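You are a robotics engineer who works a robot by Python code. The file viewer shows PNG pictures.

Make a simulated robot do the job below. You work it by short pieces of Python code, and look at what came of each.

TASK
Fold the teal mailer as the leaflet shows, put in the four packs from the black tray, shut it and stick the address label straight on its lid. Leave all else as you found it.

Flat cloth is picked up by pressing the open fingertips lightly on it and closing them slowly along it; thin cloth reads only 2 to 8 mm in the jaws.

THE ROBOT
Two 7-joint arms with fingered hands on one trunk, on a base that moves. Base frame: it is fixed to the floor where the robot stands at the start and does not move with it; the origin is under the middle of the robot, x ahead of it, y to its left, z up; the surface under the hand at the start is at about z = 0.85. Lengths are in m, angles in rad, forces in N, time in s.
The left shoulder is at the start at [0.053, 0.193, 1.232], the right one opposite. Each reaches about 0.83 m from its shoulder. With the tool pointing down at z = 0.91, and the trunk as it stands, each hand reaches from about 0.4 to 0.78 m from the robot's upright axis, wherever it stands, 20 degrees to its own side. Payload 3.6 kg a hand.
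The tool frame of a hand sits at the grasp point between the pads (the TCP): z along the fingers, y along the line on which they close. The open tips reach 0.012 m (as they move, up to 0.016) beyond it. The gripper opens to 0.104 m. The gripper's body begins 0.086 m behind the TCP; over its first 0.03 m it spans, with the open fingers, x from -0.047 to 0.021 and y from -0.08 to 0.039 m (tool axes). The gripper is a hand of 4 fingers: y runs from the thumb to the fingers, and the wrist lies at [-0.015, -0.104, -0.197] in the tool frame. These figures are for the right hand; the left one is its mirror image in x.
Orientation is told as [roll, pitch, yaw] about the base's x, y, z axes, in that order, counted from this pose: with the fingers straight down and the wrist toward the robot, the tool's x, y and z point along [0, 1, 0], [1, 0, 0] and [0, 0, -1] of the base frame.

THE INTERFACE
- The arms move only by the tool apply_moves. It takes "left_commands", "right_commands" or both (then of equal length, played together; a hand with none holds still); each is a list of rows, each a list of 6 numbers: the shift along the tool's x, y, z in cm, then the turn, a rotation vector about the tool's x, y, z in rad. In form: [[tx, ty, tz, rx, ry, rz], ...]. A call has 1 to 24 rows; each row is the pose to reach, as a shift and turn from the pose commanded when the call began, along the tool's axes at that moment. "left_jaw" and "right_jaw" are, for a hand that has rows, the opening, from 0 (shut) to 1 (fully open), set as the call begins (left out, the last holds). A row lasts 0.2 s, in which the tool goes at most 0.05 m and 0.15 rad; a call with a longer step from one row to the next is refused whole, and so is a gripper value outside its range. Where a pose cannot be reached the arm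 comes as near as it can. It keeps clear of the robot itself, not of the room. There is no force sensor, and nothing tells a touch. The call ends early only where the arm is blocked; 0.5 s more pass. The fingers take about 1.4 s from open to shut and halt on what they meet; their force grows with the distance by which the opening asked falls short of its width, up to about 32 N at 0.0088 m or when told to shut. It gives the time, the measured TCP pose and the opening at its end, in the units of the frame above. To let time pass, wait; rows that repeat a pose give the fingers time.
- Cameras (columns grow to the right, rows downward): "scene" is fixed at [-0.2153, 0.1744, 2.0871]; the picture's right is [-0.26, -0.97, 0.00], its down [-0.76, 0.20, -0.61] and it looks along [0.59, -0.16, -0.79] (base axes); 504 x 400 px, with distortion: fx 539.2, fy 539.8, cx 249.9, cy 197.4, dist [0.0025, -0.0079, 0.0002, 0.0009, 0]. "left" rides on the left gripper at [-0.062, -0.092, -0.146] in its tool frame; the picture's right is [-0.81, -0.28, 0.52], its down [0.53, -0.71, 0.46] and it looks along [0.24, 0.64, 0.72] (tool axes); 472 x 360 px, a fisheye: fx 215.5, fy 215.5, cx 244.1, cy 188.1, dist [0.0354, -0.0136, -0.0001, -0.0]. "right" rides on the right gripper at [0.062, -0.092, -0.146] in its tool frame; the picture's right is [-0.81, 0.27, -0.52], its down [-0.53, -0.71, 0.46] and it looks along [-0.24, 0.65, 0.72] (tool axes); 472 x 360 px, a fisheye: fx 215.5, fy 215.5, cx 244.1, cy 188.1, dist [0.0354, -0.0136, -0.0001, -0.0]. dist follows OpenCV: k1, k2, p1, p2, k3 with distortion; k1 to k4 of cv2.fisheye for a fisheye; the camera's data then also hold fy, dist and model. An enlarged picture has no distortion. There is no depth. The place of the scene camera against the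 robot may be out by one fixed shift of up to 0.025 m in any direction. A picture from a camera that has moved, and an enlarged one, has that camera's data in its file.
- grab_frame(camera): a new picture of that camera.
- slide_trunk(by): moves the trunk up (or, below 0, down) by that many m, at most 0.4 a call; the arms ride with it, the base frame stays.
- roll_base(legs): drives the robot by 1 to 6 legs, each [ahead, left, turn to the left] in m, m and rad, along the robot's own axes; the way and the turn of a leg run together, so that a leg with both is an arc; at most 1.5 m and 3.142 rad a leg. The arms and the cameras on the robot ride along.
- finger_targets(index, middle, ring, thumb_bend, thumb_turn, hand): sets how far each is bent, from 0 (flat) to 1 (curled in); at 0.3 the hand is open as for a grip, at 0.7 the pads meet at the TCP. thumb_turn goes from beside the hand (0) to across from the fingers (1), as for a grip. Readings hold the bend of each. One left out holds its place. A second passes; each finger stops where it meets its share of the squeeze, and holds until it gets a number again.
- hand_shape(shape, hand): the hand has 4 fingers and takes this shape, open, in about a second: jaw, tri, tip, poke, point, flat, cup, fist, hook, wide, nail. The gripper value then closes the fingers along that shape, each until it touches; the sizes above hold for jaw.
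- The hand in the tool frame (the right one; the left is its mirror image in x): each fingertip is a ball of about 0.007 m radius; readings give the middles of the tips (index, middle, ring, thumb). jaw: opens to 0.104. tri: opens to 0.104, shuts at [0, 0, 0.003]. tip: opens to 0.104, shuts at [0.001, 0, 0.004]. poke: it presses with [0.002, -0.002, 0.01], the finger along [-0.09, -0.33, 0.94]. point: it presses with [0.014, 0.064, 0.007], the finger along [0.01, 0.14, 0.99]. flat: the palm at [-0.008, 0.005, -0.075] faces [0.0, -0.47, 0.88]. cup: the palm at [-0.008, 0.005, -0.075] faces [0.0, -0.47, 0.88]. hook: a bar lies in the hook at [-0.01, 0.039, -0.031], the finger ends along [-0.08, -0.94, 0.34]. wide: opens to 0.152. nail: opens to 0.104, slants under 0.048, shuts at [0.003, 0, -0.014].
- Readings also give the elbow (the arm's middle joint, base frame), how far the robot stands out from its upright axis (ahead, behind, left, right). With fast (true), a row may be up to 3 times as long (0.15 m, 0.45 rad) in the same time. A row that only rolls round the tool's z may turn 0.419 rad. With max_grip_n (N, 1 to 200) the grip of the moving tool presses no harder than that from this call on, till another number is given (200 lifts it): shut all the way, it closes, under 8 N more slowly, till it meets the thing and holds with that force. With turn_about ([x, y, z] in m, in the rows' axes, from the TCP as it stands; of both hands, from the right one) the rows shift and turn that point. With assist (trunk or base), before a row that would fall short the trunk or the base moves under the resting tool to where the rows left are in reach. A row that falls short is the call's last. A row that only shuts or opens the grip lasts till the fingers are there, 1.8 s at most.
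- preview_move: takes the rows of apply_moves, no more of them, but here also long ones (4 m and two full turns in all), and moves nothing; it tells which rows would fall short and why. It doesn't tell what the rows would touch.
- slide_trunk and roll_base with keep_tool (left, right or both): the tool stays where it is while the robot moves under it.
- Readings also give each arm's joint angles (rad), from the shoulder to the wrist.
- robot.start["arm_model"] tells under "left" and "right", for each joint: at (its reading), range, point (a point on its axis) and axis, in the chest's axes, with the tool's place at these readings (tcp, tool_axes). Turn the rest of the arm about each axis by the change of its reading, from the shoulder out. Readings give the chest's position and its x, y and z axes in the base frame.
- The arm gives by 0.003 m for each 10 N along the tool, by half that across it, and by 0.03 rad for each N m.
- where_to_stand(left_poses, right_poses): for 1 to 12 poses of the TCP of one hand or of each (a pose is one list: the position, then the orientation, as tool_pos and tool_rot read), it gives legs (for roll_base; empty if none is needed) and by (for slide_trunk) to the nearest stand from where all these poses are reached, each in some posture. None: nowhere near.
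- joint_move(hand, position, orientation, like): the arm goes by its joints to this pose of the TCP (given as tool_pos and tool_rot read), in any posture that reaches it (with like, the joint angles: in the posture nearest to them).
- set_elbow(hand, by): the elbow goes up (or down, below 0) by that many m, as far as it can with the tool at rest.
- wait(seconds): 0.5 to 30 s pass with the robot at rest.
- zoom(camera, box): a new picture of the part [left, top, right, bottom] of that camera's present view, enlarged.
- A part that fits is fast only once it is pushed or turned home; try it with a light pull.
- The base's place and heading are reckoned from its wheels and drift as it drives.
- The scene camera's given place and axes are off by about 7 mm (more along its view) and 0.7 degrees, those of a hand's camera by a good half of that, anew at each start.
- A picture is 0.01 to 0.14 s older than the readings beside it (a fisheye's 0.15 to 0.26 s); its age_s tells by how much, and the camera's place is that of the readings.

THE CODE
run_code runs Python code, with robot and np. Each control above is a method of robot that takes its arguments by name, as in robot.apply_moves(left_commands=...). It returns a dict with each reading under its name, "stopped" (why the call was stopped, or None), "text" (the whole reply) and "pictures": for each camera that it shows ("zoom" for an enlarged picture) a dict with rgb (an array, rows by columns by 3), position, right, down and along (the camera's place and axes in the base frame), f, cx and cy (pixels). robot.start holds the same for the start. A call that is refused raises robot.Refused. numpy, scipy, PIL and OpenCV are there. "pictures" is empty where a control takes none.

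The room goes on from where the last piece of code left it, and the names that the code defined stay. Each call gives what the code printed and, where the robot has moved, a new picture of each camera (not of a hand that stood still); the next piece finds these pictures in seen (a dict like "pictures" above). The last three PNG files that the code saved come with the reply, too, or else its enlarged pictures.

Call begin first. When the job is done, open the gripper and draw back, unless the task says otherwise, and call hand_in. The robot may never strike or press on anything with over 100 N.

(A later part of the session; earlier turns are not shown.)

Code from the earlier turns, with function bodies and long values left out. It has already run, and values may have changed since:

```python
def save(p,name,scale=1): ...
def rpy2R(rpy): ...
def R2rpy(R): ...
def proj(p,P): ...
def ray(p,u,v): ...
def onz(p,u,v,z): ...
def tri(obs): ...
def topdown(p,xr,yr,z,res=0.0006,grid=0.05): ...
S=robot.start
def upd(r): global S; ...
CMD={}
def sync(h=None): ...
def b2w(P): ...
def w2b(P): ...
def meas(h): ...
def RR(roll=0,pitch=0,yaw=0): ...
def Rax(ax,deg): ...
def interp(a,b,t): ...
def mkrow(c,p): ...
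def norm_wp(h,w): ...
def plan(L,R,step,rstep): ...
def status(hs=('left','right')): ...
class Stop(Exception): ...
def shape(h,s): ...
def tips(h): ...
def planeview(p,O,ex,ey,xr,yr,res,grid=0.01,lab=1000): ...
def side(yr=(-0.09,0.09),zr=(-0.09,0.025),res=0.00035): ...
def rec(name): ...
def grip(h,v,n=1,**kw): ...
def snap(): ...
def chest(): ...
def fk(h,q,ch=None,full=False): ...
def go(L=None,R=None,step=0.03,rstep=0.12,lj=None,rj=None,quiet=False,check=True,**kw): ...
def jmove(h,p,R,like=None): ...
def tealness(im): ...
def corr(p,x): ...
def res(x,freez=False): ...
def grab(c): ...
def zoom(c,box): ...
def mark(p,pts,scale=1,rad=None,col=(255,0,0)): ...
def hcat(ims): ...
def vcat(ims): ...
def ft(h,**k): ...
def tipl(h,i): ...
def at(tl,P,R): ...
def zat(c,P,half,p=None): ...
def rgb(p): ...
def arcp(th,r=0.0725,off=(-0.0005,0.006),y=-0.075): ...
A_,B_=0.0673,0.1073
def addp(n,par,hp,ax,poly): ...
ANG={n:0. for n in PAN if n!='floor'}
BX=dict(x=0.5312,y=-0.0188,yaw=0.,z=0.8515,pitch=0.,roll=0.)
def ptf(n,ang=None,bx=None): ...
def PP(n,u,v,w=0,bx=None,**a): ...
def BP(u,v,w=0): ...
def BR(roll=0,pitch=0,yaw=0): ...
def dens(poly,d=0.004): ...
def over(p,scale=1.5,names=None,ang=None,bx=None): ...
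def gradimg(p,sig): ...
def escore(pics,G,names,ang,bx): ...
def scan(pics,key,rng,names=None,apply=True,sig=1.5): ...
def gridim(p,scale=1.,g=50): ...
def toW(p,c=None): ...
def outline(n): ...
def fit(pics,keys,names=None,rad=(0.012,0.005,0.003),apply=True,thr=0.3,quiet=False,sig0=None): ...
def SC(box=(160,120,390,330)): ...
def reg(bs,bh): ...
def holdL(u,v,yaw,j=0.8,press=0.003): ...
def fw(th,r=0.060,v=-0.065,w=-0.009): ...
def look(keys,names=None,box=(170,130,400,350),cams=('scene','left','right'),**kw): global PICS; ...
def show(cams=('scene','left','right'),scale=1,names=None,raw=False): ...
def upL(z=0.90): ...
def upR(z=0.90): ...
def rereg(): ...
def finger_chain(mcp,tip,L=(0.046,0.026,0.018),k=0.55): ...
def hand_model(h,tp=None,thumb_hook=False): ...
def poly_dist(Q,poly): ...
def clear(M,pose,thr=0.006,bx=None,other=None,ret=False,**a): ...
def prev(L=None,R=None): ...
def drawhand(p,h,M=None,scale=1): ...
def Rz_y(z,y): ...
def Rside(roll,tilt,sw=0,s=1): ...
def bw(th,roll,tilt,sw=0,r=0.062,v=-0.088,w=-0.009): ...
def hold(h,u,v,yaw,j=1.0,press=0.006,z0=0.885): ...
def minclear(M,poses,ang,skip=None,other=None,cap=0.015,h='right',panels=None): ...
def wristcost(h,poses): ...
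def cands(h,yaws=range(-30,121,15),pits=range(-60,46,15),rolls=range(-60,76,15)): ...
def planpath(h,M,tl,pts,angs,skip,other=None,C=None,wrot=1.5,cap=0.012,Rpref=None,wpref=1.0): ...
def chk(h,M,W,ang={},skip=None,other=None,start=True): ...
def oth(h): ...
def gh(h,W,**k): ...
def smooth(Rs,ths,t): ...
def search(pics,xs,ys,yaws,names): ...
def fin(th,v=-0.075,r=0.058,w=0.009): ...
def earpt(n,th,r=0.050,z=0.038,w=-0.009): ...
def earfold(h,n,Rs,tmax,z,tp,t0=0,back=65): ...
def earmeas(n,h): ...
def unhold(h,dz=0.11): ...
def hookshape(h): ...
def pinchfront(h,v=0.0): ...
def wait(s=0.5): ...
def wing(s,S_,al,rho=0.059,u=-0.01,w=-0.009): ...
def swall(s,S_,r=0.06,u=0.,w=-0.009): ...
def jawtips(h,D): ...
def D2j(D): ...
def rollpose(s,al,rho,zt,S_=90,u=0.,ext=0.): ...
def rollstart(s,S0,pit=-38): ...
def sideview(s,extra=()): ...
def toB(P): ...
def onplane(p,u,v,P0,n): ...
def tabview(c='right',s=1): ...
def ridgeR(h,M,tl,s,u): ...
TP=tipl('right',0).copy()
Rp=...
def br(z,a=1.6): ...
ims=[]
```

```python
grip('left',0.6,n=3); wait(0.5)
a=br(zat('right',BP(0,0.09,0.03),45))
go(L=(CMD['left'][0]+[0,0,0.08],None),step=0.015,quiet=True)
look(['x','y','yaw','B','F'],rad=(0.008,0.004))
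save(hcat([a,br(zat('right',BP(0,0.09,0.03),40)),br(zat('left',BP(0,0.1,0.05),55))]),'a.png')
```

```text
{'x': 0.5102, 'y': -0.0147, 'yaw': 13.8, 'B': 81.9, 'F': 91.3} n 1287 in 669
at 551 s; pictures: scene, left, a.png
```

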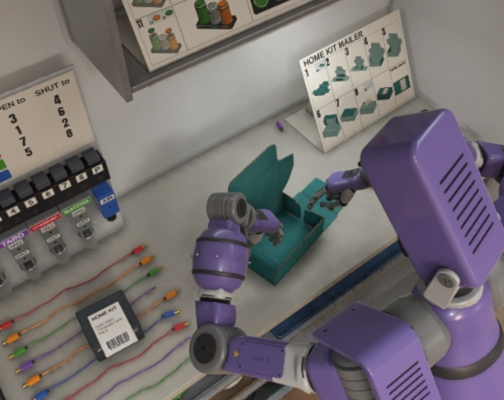

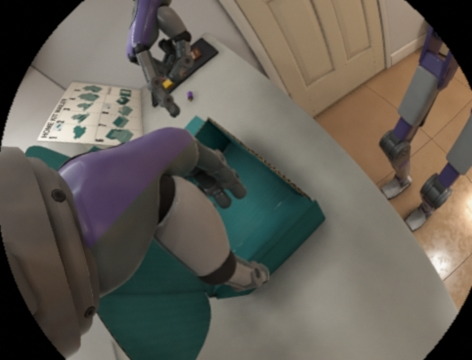

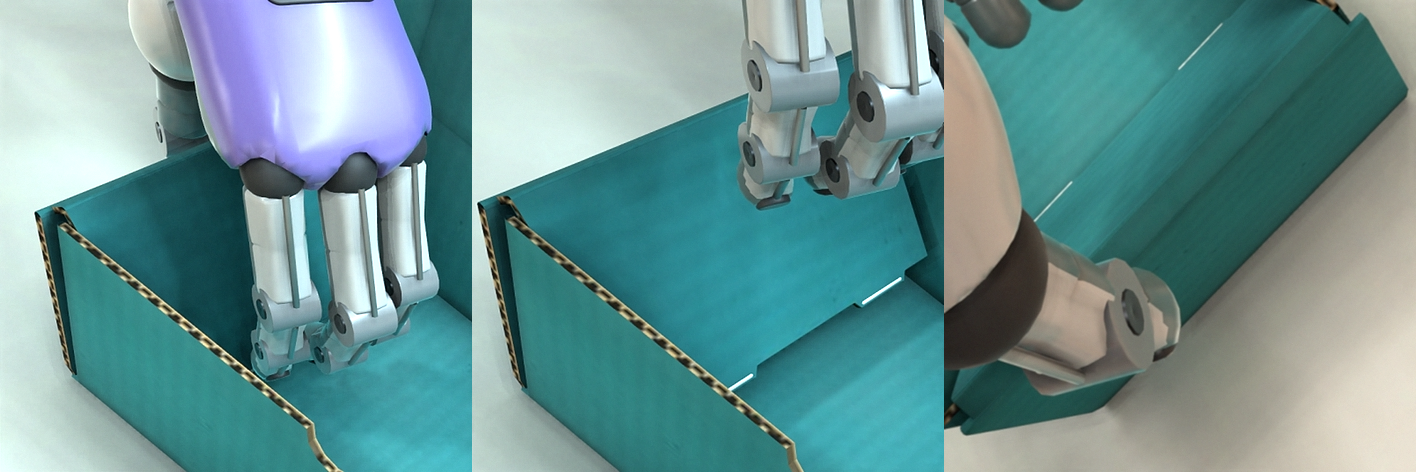

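```python
go(L=(CMD['left'][0]+[-0.03,0.10,0.03],None),quiet=True)
shape('right','fist')
go(R=(BP(0.03,0.02,0.135),BR(0,-10,60)),quiet=True)
ANG.update(Sl=87,Ml=65,Il=90); look(None)
fit(list(PICS.values()),['x','y','yaw','Sl','Ml','Il'],rad=(0.008,0.004),apply=False)
z1=zat('right',BP(0.035,0.085,0.005),14); z2=zat('right',BP(-0.03,0.085,0.005),14); z3=zat('left',BP(-0.064,0.10,0.07),20)
save(hcat([br(z1),br(z2),br(z3,2)]),'a.png')
```

```text
{'x': 0.5112, 'y': -0.0145, 'yaw': 13.8, 'Sl': 86.5, 'Ml': -313.8, 'Il': -263.7} n 1142 in 663
at 556 s; pictures: scene, right, left, a.png
```

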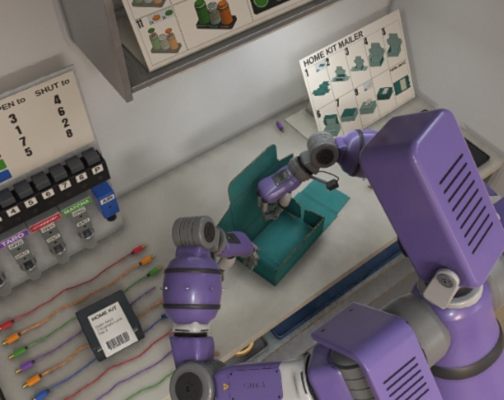

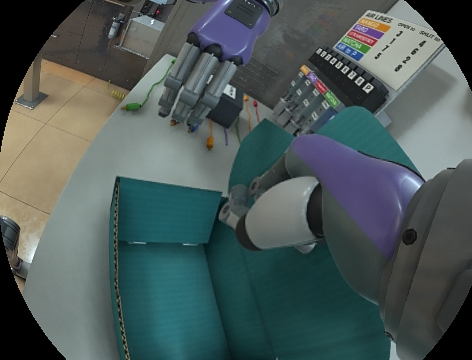

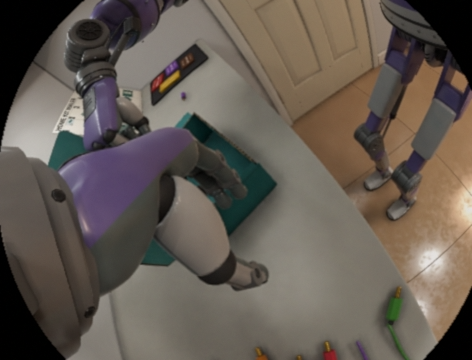

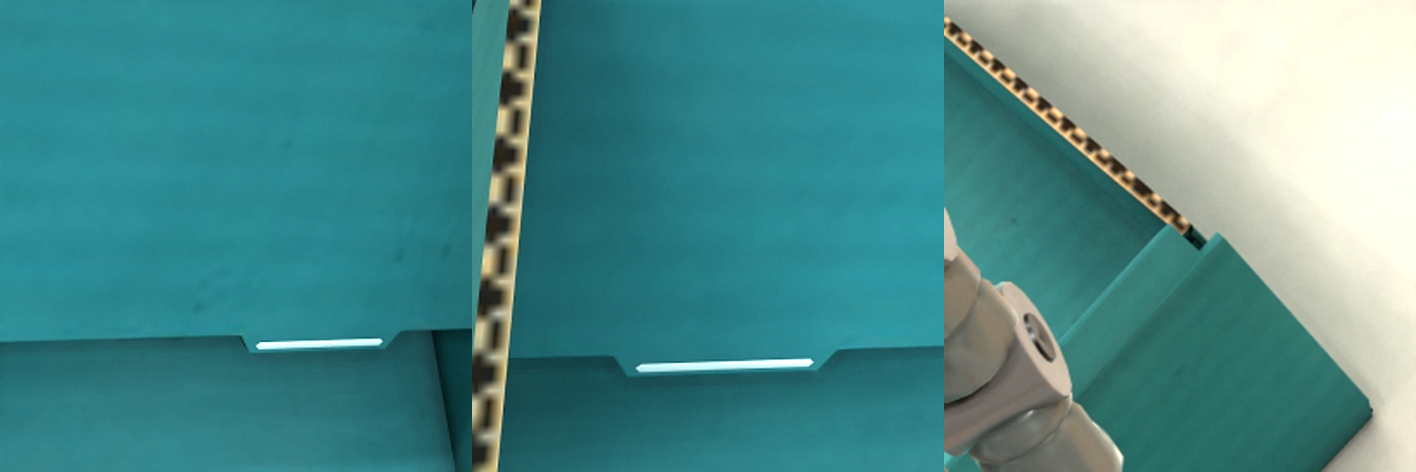

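```python
ANG.update(Sl=86.5,Ml=50,Il=92)
shape('left','tip'); grip('left',0.75); wait(1); ML=hand_model('left'); print(S['left_fingertips'])
go(R=(BP(-0.005,-0.075,0.115),BR(0,-20,60)),quiet=True)
def ridgepose(s,dz,yoff=0.012,u=-0.012,vv=0.105,pit=0):
    R=BR(0,pit,-90*s); return at(np.array([0,yoff,-0.0245]),BP(u,vv*s,0.0775+dz),R)
W_=[ridgepose(1,0.06),ridgepose(1,0.006)]
print(chk('left',ML,W_,other=oth('left')),clear(ML,W_[-1]))
go(L=W_,quiet=True,step=0.02)
z1=zat('right',BP(0,0.095,0.04),45); z2=zat('left',BP(-0.02,0.1,0.07),55)
save(hcat([br(z1),br(z2),br(zat('scene',BP(0,0.1,0.06),35))]),'a.png')
```

```text
[[0.0002, 0.0462, 0.0039], [0.0088, -0.0034, -0.0474], [0.0251, -0.007, -0.0561], [-0.0007, -0.0472, 0.0024]]
[30, 5] Ml/midM:5 Il/idxT:4 Il/midM:5
at 563 s; pictures: scene, right, left, a.png
```

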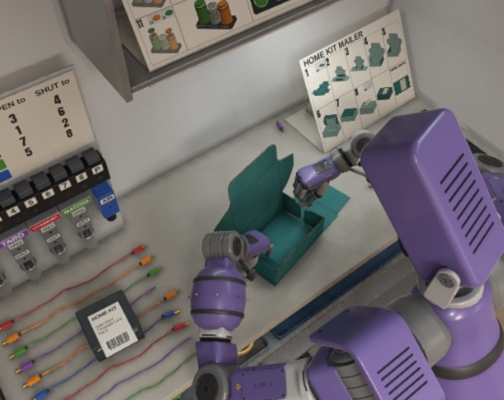

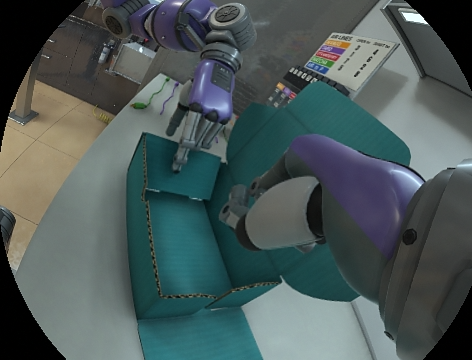

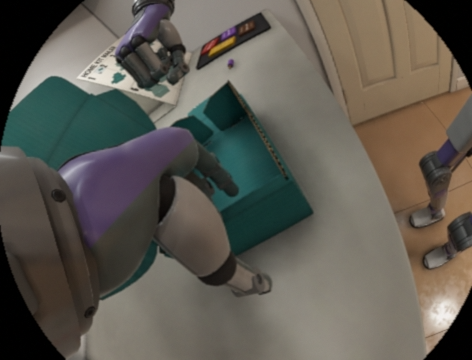

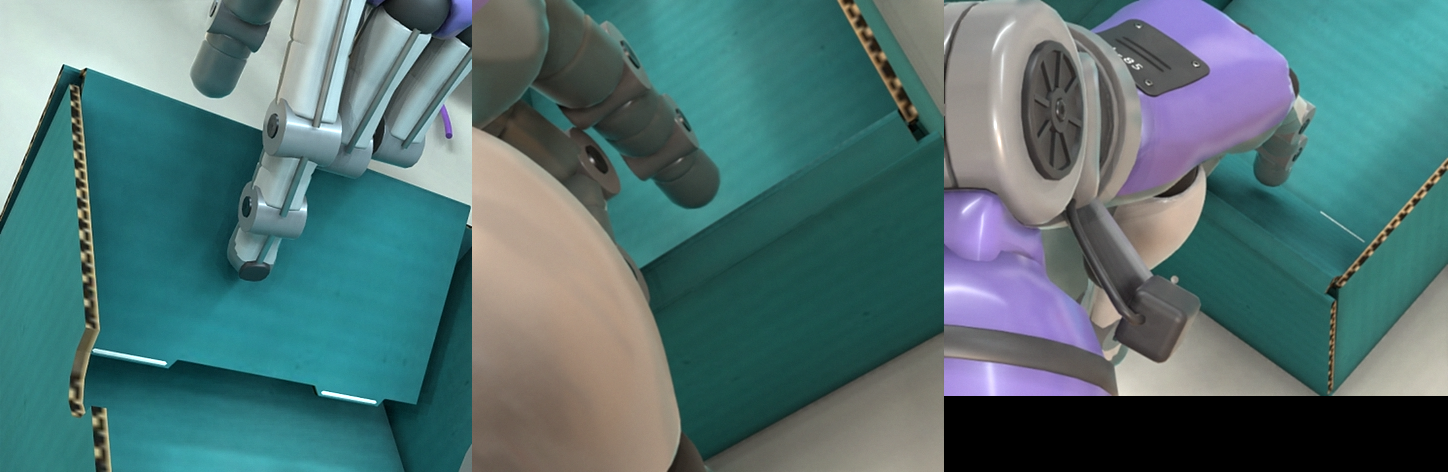

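```python
ims=[]
for dz in (-0.001,-0.006,-0.011):
    go(L=ridgepose(1,dz),step=0.002,quiet=True); wait(0.5)
    print(dz,((meas('left')[0]-CMD['left'][0])*1000).round(1),S['left_fingertips'][1:3],S['left_bend'])
    ims.append(br(zat('right',BP(0,0.095,0.04),45)))
save(hcat(ims),'a.png')
```

```text
-0.001 [-0.6  0.4  2. ] [[0.0085, -0.0049, -0.0485], [0.0251, -0.007, -0.0561]] [0.39, 0.93, 0.95, 0.4, 0.99]
-0.006 [-0.8 -0.1  6.9] [[0.0085, -0.0049, -0.0485], [0.0251, -0.007, -0.0561]] [0.39, 0.93, 0.95, 0.4, 0.99]
-0.011 [ 0.8 -2.5  9. ] [[0.0093, -0.0037, -0.0468], [0.0251, -0.007, -0.0561]] [0.39, 0.93, 0.95, 0.4, 0.99]
at 568 s; pictures: scene, left, a.png
```

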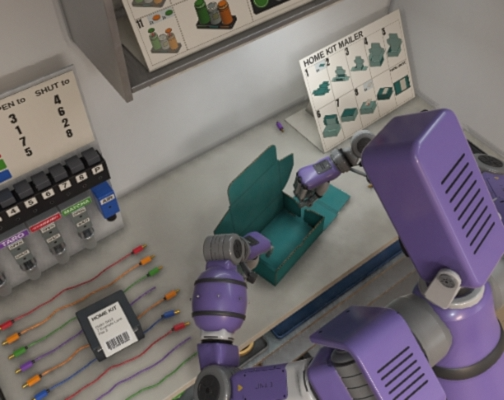

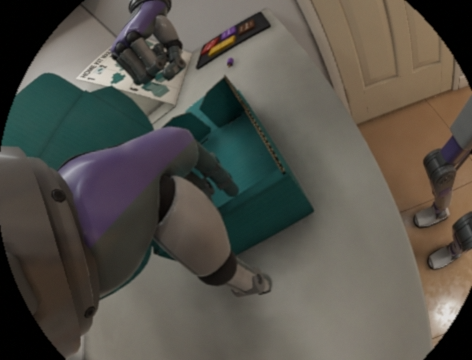

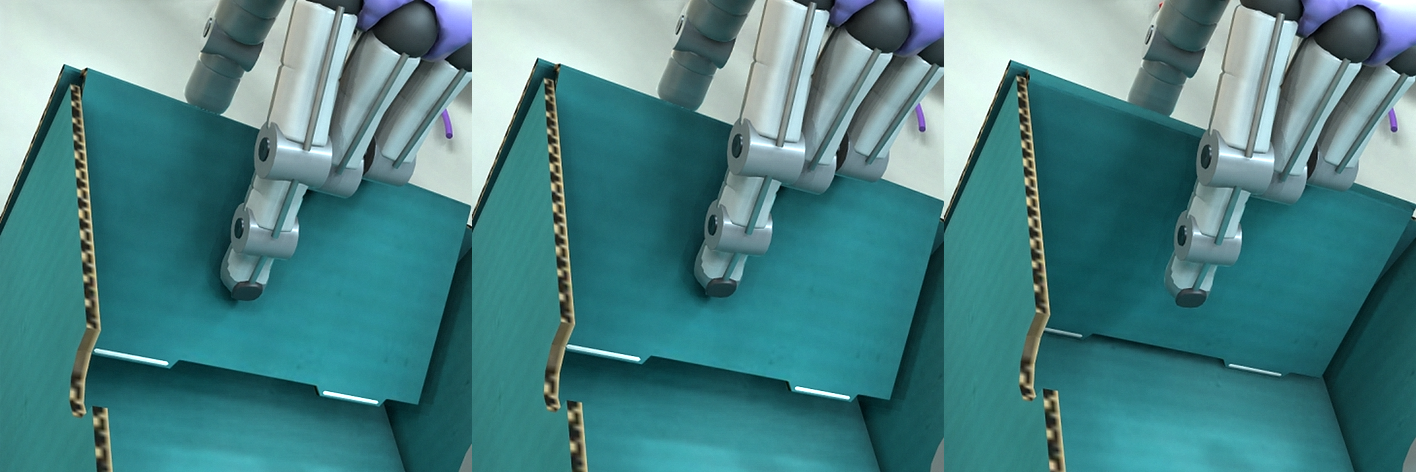

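```python
ims=[]
go(L=ridgepose(1,-0.007),step=0.002,quiet=True)
for j in (0.45,0.38,0.32):
    grip('left',j,n=3); wait(0.5)
    print(j,((meas('left')[0]-CMD['left'][0])*1000).round(1),toB(tips('left')[[0,3]]).ravel(),S['left_finger_gap'])
    ims.append(br(zat('right',BP(0,0.095,0.03),36)))
save(hcat(ims),'a.png')
```

```text
0.45 [-0.6  2.1  6.2] [-0.0116  0.0875  0.0483 -0.0127  0.1516  0.049 ] 0.0466
0.38 [-0.3  1.3  5.5] [-0.0115  0.0918  0.0472 -0.012   0.146   0.0485] 0.0395
0.32 [-0.2  1.3  5.7] [-0.0123  0.0941  0.0473 -0.0118  0.1424  0.0489] 0.0345
at 575 s; pictures: scene, left, a.png
```

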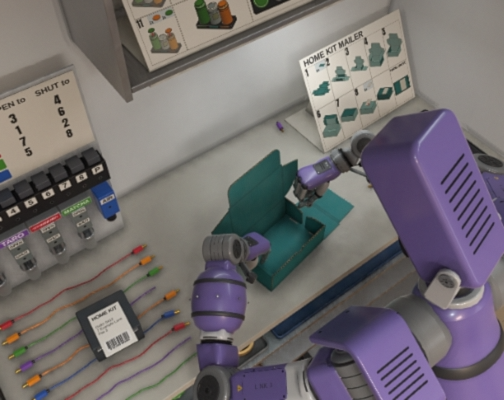

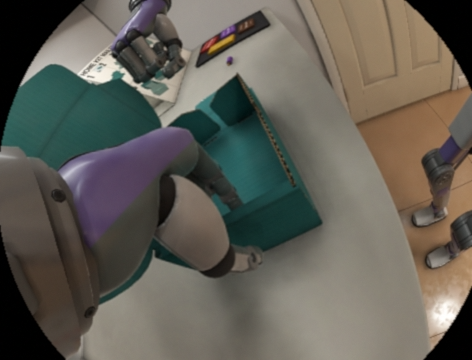

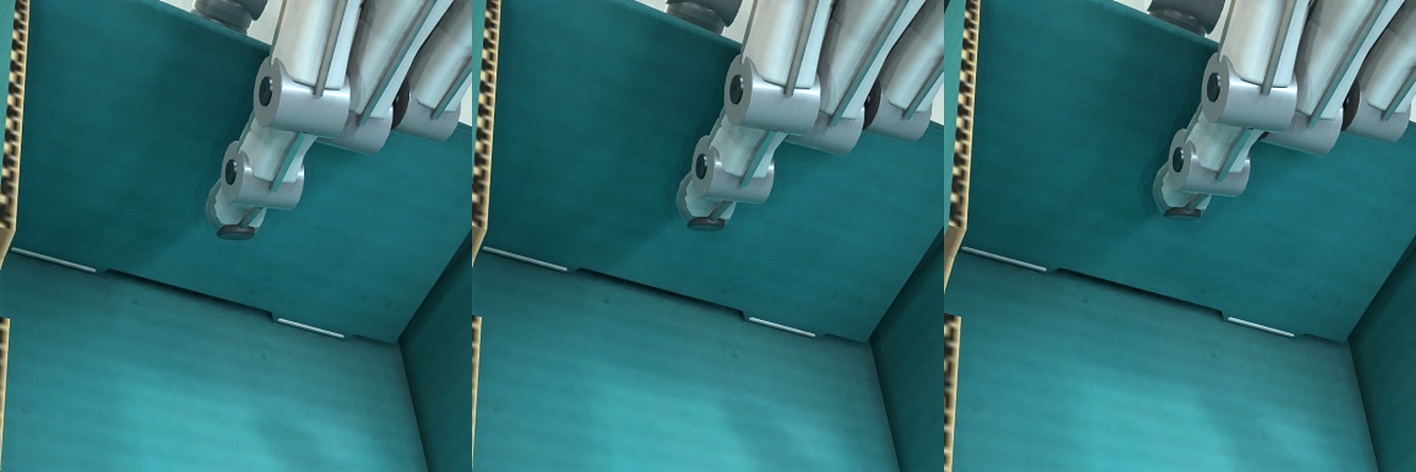

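```python
ANG.update(Sl=87,Ml=80,Il=92); look(None)
search([PICS['scene'],PICS['right']],BX['x']+np.arange(-0.015,0.01,0.004),BX['y']+np.arange(-0.012,0.016,0.004),BX['yaw']+np.arange(-6,5,1.5),['Sr','Ir','F','eFr','eBr'])
fit(list(PICS.values()),['x','y','yaw','B','F','lid'],rad=(0.008,0.005,0.003))
z1=zat('right',BP(0,0.095,0.03),45); z2=zat('left',BP(-0.03,0.1,0.05),55)
print(toB(tips('left')[[0,3]]))
save(hcat([over(z1,1.2,['floor','Sl','Il','F','B']),over(z2,1.2,['floor','Sl','Il','F']),over(PICS['scene'],1)]),'a.png')
```

```text
(np.float64(898.9520414329791), np.float64(0.49522866485490136), np.float64(-0.002674244604516207), np.float64(10.791871550910503))
{'x': 0.4989, 'y': -0.0029, 'yaw': 10.2, 'B': 83.6, 'F': 91.2, 'lid': 0.3} n 1406 in 931
[[-0.0091  0.0795  0.0473]
 [-0.0116  0.1277  0.0489]]
at 575 s; pictures: a.png
```

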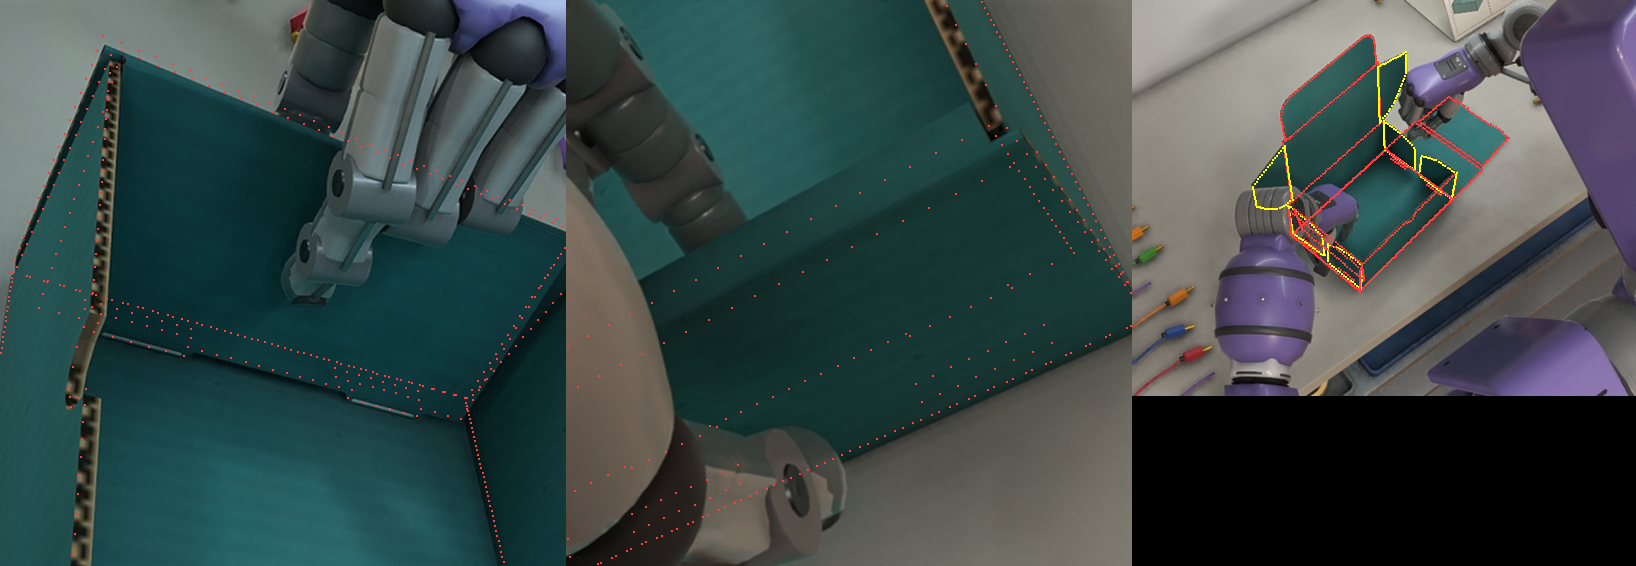

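```python
ims=[]
go(L=(CMD['left'][0]+[0,0,0.002],None),step=0.002,quiet=True)
for j in (0.2,0.14,0.09):
    grip('left',j,n=3); wait(0.5)
    print(j,((meas('left')[0]-CMD['left'][0])*1000).round(1),toB(tips('left')[[0,3]]).ravel(),S['left_finger_gap'])
    ims.append(br(zat('right',BP(0,0.103,0.02),30),2))
save(hcat(ims),'a.png')
```

```text
0.2 [0.3 1.7 1.9] [-0.0087  0.0862  0.0463 -0.0111  0.1216  0.047 ] 0.0202
0.14 [0.2 1.8 1.6] [-0.0098  0.0913  0.0462 -0.0105  0.1183  0.0471] 0.0149
0.09 [-0.9  0.4  1.5] [-0.0118  0.0943  0.046  -0.0122  0.1138  0.0475] 0.0097
at 582 s; pictures: scene, left, a.png
```

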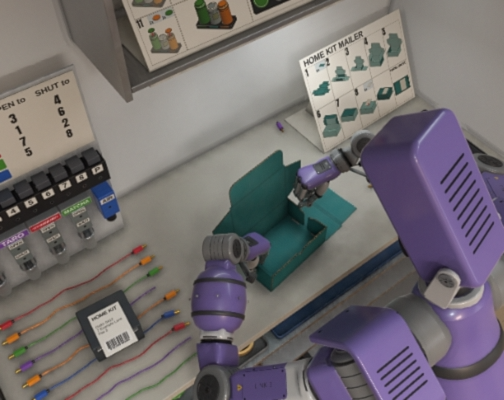

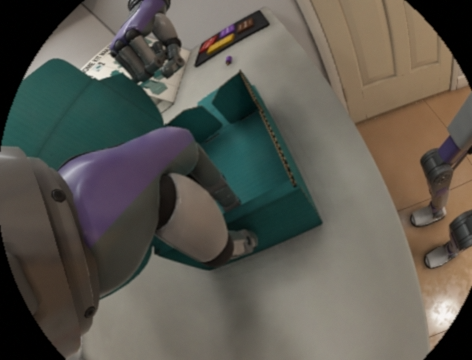

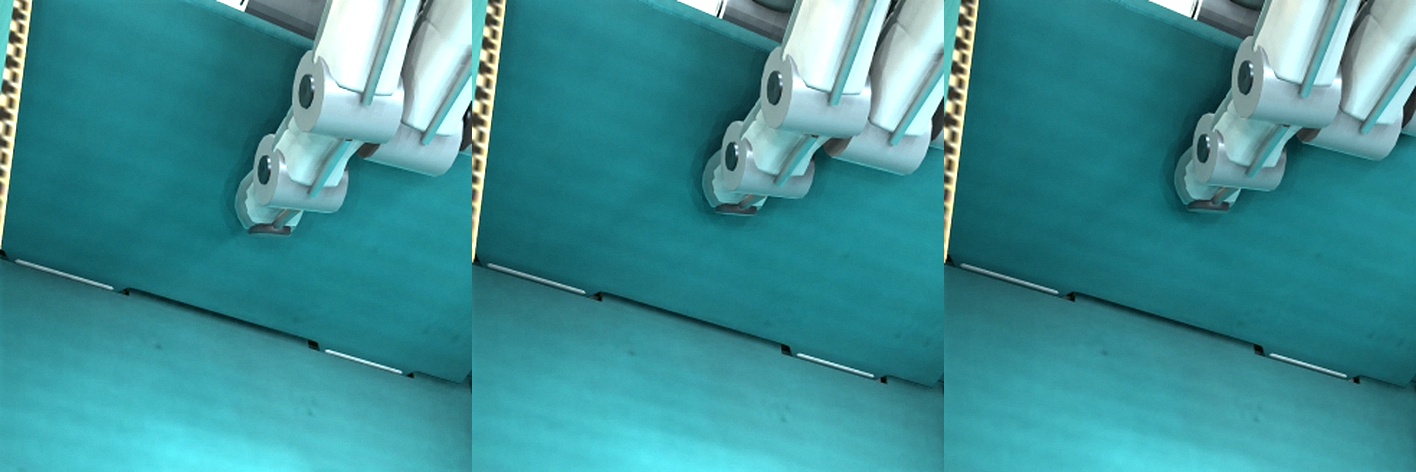

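```python
grip('left',0.2,n=3)
go(L=(CMD['left'][0]+[0,0,-0.007],None),step=0.002); wait(1); a=br(zat('right',BP(0,0.103,0.02),30),2)
grip('left',0.5,n=3)
go(L=(CMD['left'][0]+[0,0,0.012],None),step=0.003,quiet=True); go(L=(CMD['left'][0]+[0,0,0.06],None),quiet=True); wait(1)
ANG.update(Sl=90,Ml=88,Il=92); look(['x','y','yaw','B','F','lid'],rad=(0.008,0.005,0.003))
save(hcat([a,br(zat('right',BP(0,0.103,0.03),36),2),br(zat('left',BP(-0.02,0.1,0.04),55),2)]),'a.png')
```

```text
l pos [0.4696 0.0959 0.9005] rpy [  0.6  -0.3 -75.9] err mm [-0.5 -0.1  7. ] deg [-0.1 -0.6  0.3] gap 0.0217 q [ 0.97  0.64 -0.64  1.8   1.25 -1.34 -0.63]
{'x': 0.4963, 'y': -0.0071, 'yaw': 8.5, 'B': 82.6, 'F': 91.4, 'lid': 1.8} n 1531 in 834
at 591 s; pictures: scene, left, a.png
```

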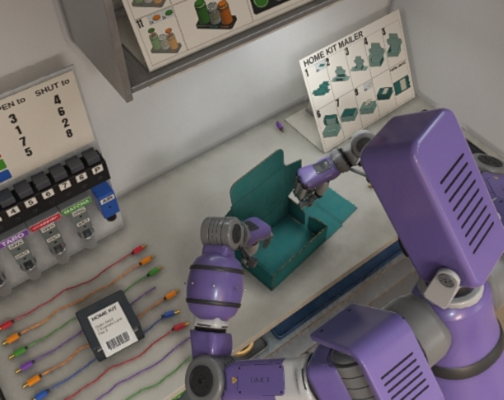

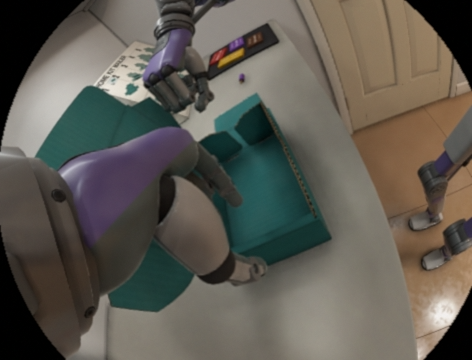

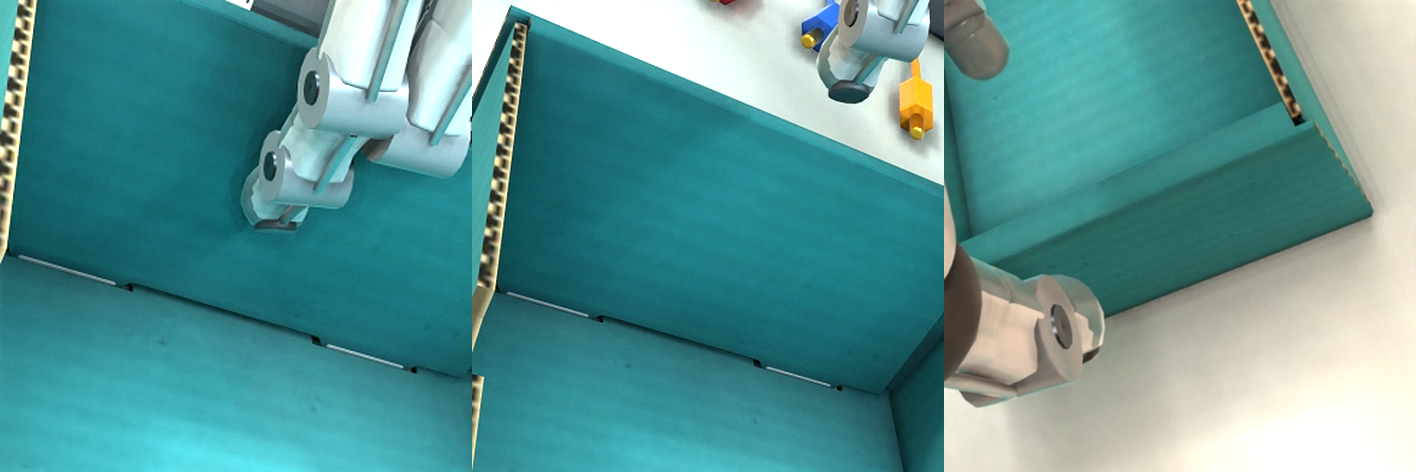

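```python
go(R=([0.47,-0.25,0.99],RR(0,-15,70)),L=(CMD['left'][0]+[-0.02,0,0.03],None),quiet=True)
shape('left','jaw'); hookshape('right'); HR=tipl('right',3).copy(); MR=hand_model('right',thumb_hook=True)
go(L=(BP(-0.06,0.03,0.13),BR(0,0,-15)),lj=0.4,quiet=True)
Pw=PP('F',-A_-0.042,0.0)
go(L=(Pw+[0,0,0.07],BR(0,0,-5)),quiet=True); go(L=(Pw,None),step=0.015,quiet=True); grip('left',0,max_grip_n=15); wait(0.5)
go(L=[([0.418,0.015,0.895],RR(0,0,-6))],step=0.012,rstep=0.04,quiet=True)
go(L=(CMD['left'][0]+[0.012,0,0.040],RR(0,8,-6)),step=0.01)
BX.update(pitch=17,z=0.873,x=0.485,y=0.013,yaw=0)
look(['x','y','z','yaw','pitch','roll','F','Sr','B'],rad=(0.02,0.012,0.008,0.004)); show()
```

```text
l pos [0.4297 0.0156 0.9355] rpy [ 0.1  7.9 -5.9] err mm [-0.3  0.6  0.5] deg [ 0.  -0.1  0.1] gap 0.0 q [ 1.17  0.42 -1.03  2.13  0.5  -1.83  1.1 ]
{'x': 0.4799, 'y': 0.0194, 'z': 0.8742, 'yaw': 6.0, 'pitch': 17.4, 'roll': 0.8, 'F': 91.7, 'Sr': 0.9, 'B': 82.5} n 1261 in 720
at 610 s; pictures: scene, right, left, a.png
```

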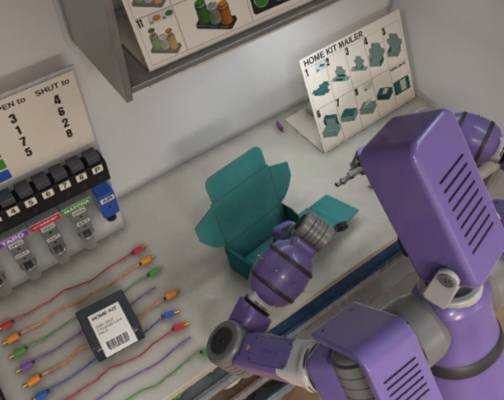

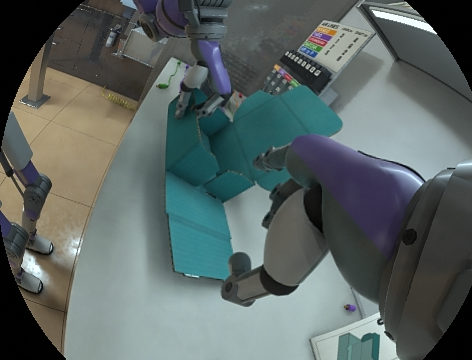

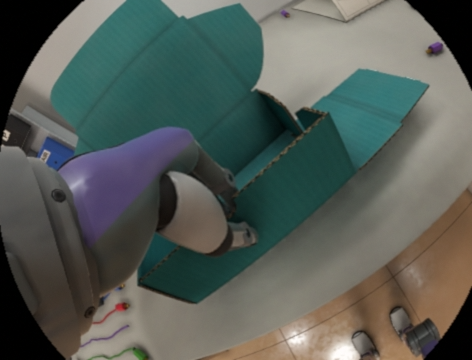

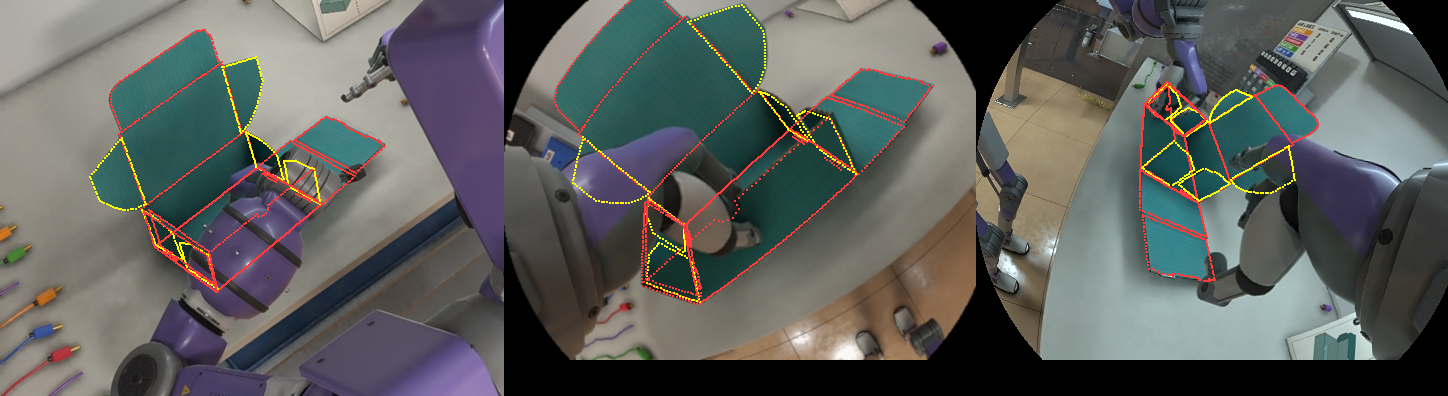

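```python
go(L=(None,RR(0,8,-12)),rstep=0.04,quiet=True); BX.update(yaw=0,y=0.013)
look(['x','y','z','yaw','pitch','roll','Sr'],rad=(0.015,0.008,0.004))
Rh=BR(0,-22,90); Pt=PP('Ir',-0.012,-(0.259-0.013),-0.0115); print(Pt)
out=Rax('z',BX['yaw'])@[0,-1,0]
W_=[at(HR,Pt+out*0.03+[0,0,0.05],Rh),at(HR,Pt+out*0.028,Rh),at(HR,Pt,Rh)]
c=chk('right',MR,W_,other=oth('right')); print(c,clear(MR,W_[-1])); assert min(c)>-1
go(R=W_[:2],quiet=True); go(R=W_[2],step=0.01)
go(L=(CMD['left'][0]+[-0.010,0,-0.041],RR(0,0,-10)),step=0.01)
grip('left',0.4,max_grip_n=200); go(L=(CMD['left'][0]+[0,0,0.07],None),quiet=True)
BX.update(pitch=0,z=0.856,roll=-2); ANG['Sr']=5
look(['x','y','z','yaw','pitch','roll','F','Sr','eFr','eBr'],rad=(0.015,0.008,0.004)); show()
```

```text
{'x': 0.4793, 'y': 0.0145, 'z': 0.8734, 'yaw': 1.0, 'pitch': 17.7, 'roll': 0.6, 'Sr': 0.9} n 1250 in 630
[ 0.4685 -0.2318  0.8657]
[30, 0, 0] Sr/idxT:0 Ir/thP:1 Ir/thT:3 table/thP:3 table/thT:4
r pos [ 0.4697 -0.1967  0.8613] rpy [ -0.  -22.   91.1] err mm [-0.   1.4 -2.4] deg [0.  0.  0.1] gap 0.0942 q [ 1.09  0.88 -0.92  1.3   2.16 -1.24 -1.62]
l pos [0.4206 0.0157 0.895 ] rpy [ -0.3   0.3 -10.1] err mm [0.6 0.7 1. ] deg [-0.2  0.3 -0.1] gap 0.0 q [ 1.06  0.52 -1.14  2.2   0.28 -1.64  1.1 ]
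{'x': 0.484, 'y': 0.0163, 'z': 0.8551, 'yaw': 0.1, 'pitch': -0.6, 'roll': -0.3, 'F': 92.0, 'Sr': 7.2, 'eFr': 85.3, 'eBr': 76.6} n 1287 in 718
at 617 s; pictures: scene, right, left, a.png
```

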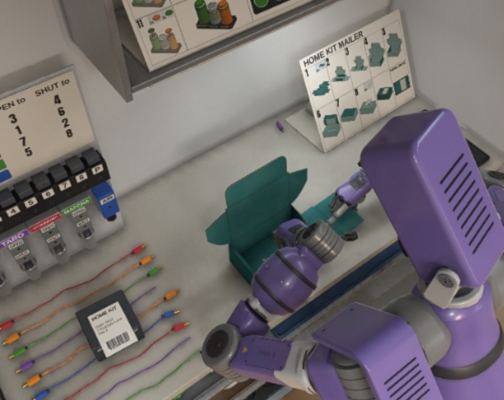

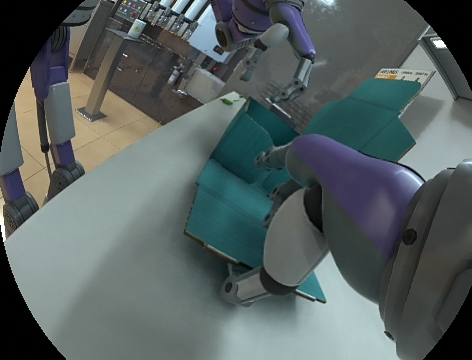

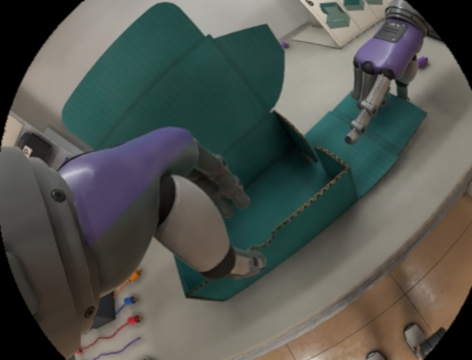

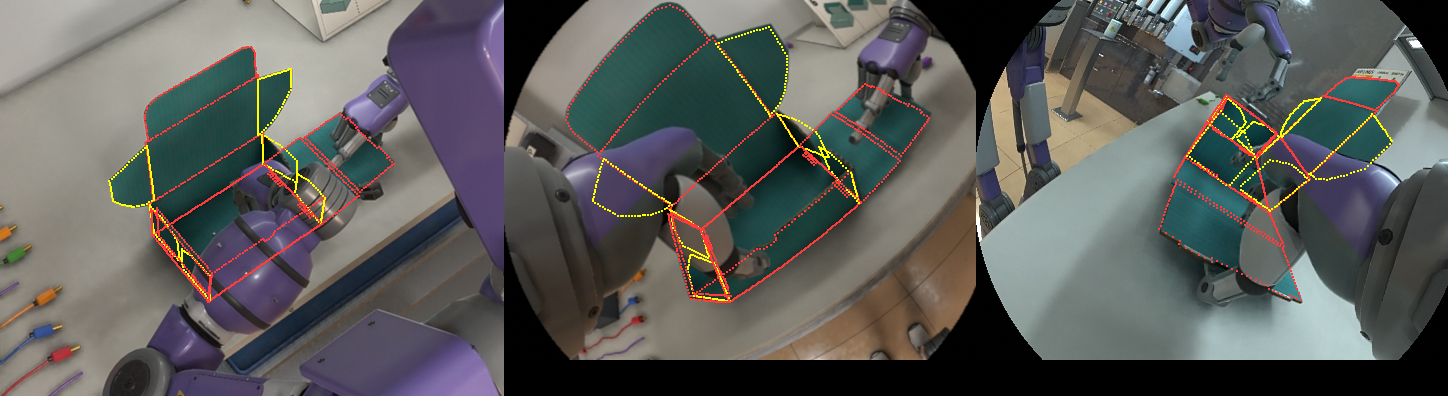

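```python
BX.update(pitch=0,z=0.8515,roll=0); ANG.update(eFr=90,eBr=91)
go(L=(BP(-0.004,0.045,0.11),BR(0,0,-10)),lj=0.55,quiet=True); wait(0.6); ML=hand_model('left')
print(clear(ML,(BP(-0.004,0.045,0.011),BR(0,0,-10)),thr=0.008))
z0=zat('left',BP(0,-0.1,0.04),45)
hold('left',-0.004,0.045,-10,0.55,0.007)
go(R=[at(HR,wing(-1,a,b),Rh) for a,b in [(12,2),(20,5),(28,8),(37,12),(47,16)]],step=0.015)
ANG.update(Sr=47,Mr=8,Ir=8); look(['x','y','yaw','Sr','Ir'],rad=(0.012,0.008,0.004))
save(hcat([over(z0,1,['eFr','eBr']),over(zat('left',BP(0,-0.1,0.04),55),1,['eFr','eBr','Sr']),over(PICS['scene'],1)]),'a.png')
```

```text
floor/idxT:-2 floor/midT:-1 floor/ringT:3 floor/thT:-2 F/thB:6 F/thP:4 F/thT:5 table/idxT:0 table/midT:1 table/ringT:5 table/thT:0
l pos [0.4801 0.0614 0.8653] rpy [ 0.1 -0.2 -9.9] err mm [0.3 0.1 7.7] deg [ 0.  -0.2 -0. ] gap 0.0555 q [ 1.04  0.6  -1.06  2.    0.34 -1.38  0.96]
r pos [ 0.4761 -0.1443  0.9574] rpy [ -0.2 -22.1  91.1] err mm [0.6 1.3 0.5] deg [ 0.1 -0.2  0. ] gap 0.0942 q [ 1.23  0.91 -0.92  1.55  2.12 -1.18 -1.29]
{'x': 0.4829, 'y': 0.0154, 'yaw': 0.3, 'Sr': 48.1, 'Ir': 5.7} n 1198 in 555
at 624 s; pictures: scene, right, left, a.png
```

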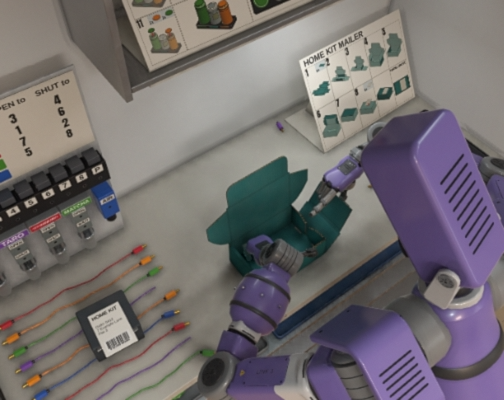

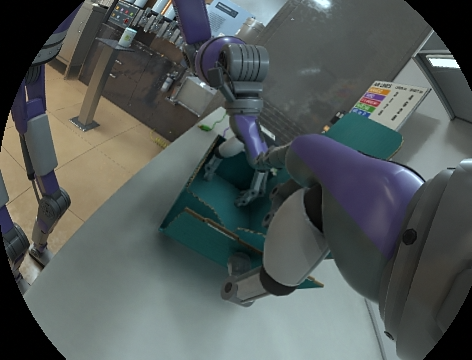

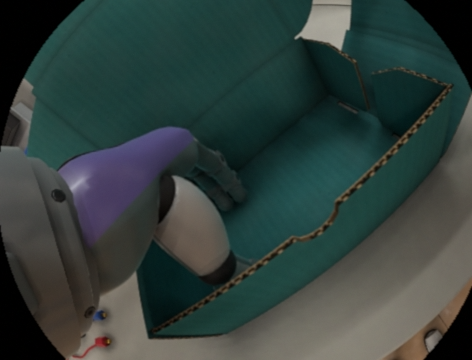

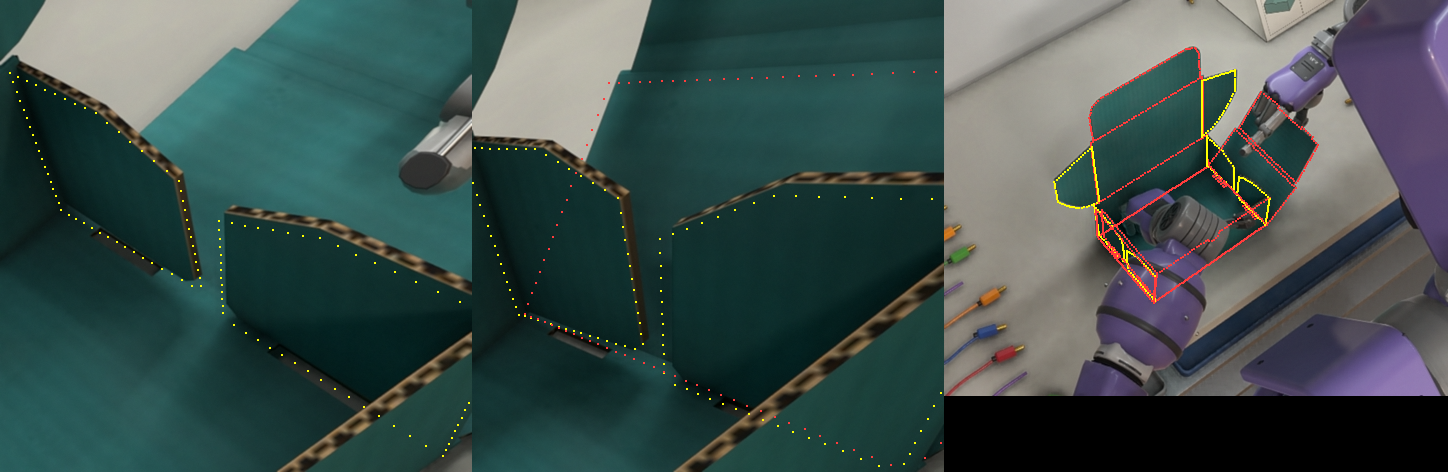

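```python
ft('right',index=0.55); wait(0.7); MR=hand_model('right',thumb_hook=True)
print(clear(MR,at(HR,wing(-1,79,37),Rh),thr=0.003,Sr=79,Mr=19,Ir=18,other=oth('right')))
go(R=[at(HR,wing(-1,a,b),Rh) for a,b in [(56,21),(64,26),(72,31),(79,37)]],step=0.015)
ANG.update(Sr=87,Mr=9,Ir=9); look(['x','y','yaw','Sr','Ir'],rad=(0.012,0.008,0.004)); a=over(PICS['scene'],1)
go(R=[at(HR,wing(-1,a_,b),Rh) for a_,b in [(70,25),(60,15),(50,8),(42,5)]],step=0.02,quiet=True)
go(R=at(HR,wing(-1,42,5,rho=0.09,w=-0.012)+[0,0,0.03],Rh),quiet=True)
shape('right','jaw'); grip('right',0.55); wait(0.8); MR=hand_model('right')
ANG.update(Sr=51,Mr=2,Ir=2); look(None); fit([PICS['scene'],PICS['left']],['Sr','Ir'],['Sr','Ir','Mr'],rad=(0.012,0.006))
save(hcat([a,over(PICS['scene'],1),over(PICS['left'],1)]),'a.png')
```

```text
Ir/thT:0
r pos [ 0.4739 -0.0535  0.9856] rpy [ -0.2 -21.9  91.2] err mm [-0.6 -0.1  0.9] deg [-0.1 -0.2  0.1] gap 0.0454 q [ 1.33  0.77 -1.01  1.67  1.98 -1.06 -1.03]
{'x': 0.4833, 'y': 0.0136, 'yaw': 0.4, 'Sr': 92.4, 'Ir': 3.8} n 1344 in 652
{'Sr': 50.2, 'Ir': 3.9} n 123 in 64
at 634 s; pictures: scene, right, a.png
```

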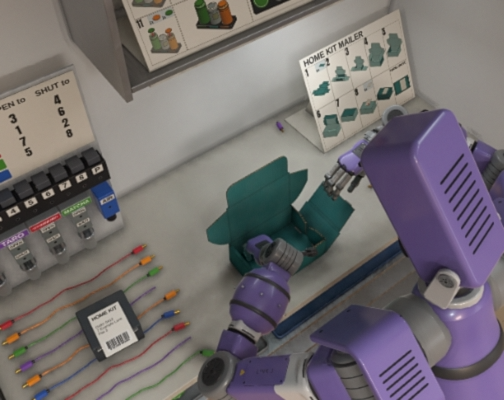

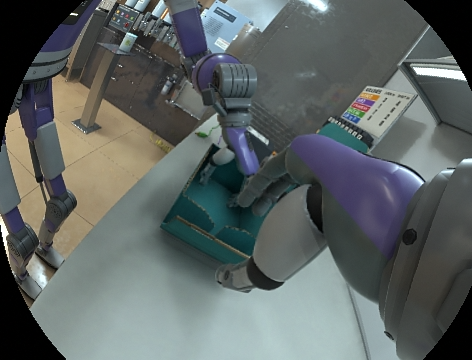

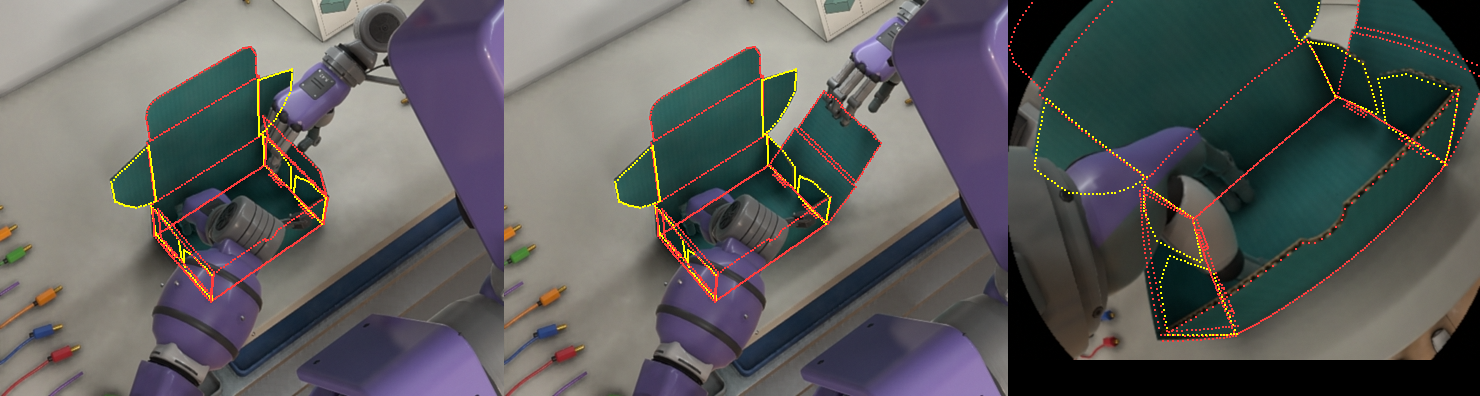

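```python
W,W2,D=rollstart(-1,50)
W=[(CMD['right'][0]+[0,-0.03,0.02],CMD['right'][1])]+W
c=chk('right',MR,W,other=oth('right')); print(c); assert min(c)>-3
go(R=W,rj=D2j(D),quiet=True); go(R=W2,step=0.012)
ps_,D=rollpose(-1,90,.052,.058); go(R=ps_,rj=D2j(D),step=0.01,rstep=0.08)
ANG.update(Sr=90,Mr=45,Ir=45); look(['x','y','yaw','F','B'],rad=(0.006,0.003)); zs=sideview(-1)
```

```text
[30, 24, 14]
r pos [ 0.4748 -0.0737  0.9367] rpy [ -0.2 -35.1  90.6] err mm [-1.   1.   1.3] deg [ 0.1 -0.2  0.1] gap 0.0586 q [ 1.13  0.78 -0.94  1.49  2.26 -1.05 -1.45]
r pos [ 0.4758 -0.0723  0.9273] rpy [ -0.2 -22.7  90.3] err mm [-0.  -1.1  0.8] deg [-0.  -0.2 -0.1] gap 0.0525 q [ 1.25  0.79 -1.06  1.58  2.04 -1.   -1.22]
{'x': 0.4837, 'y': 0.0136, 'yaw': 0.3, 'F': 91.3, 'B': 82.9} n 1303 in 732
at 642 s; pictures: scene, right, left, a.png
```

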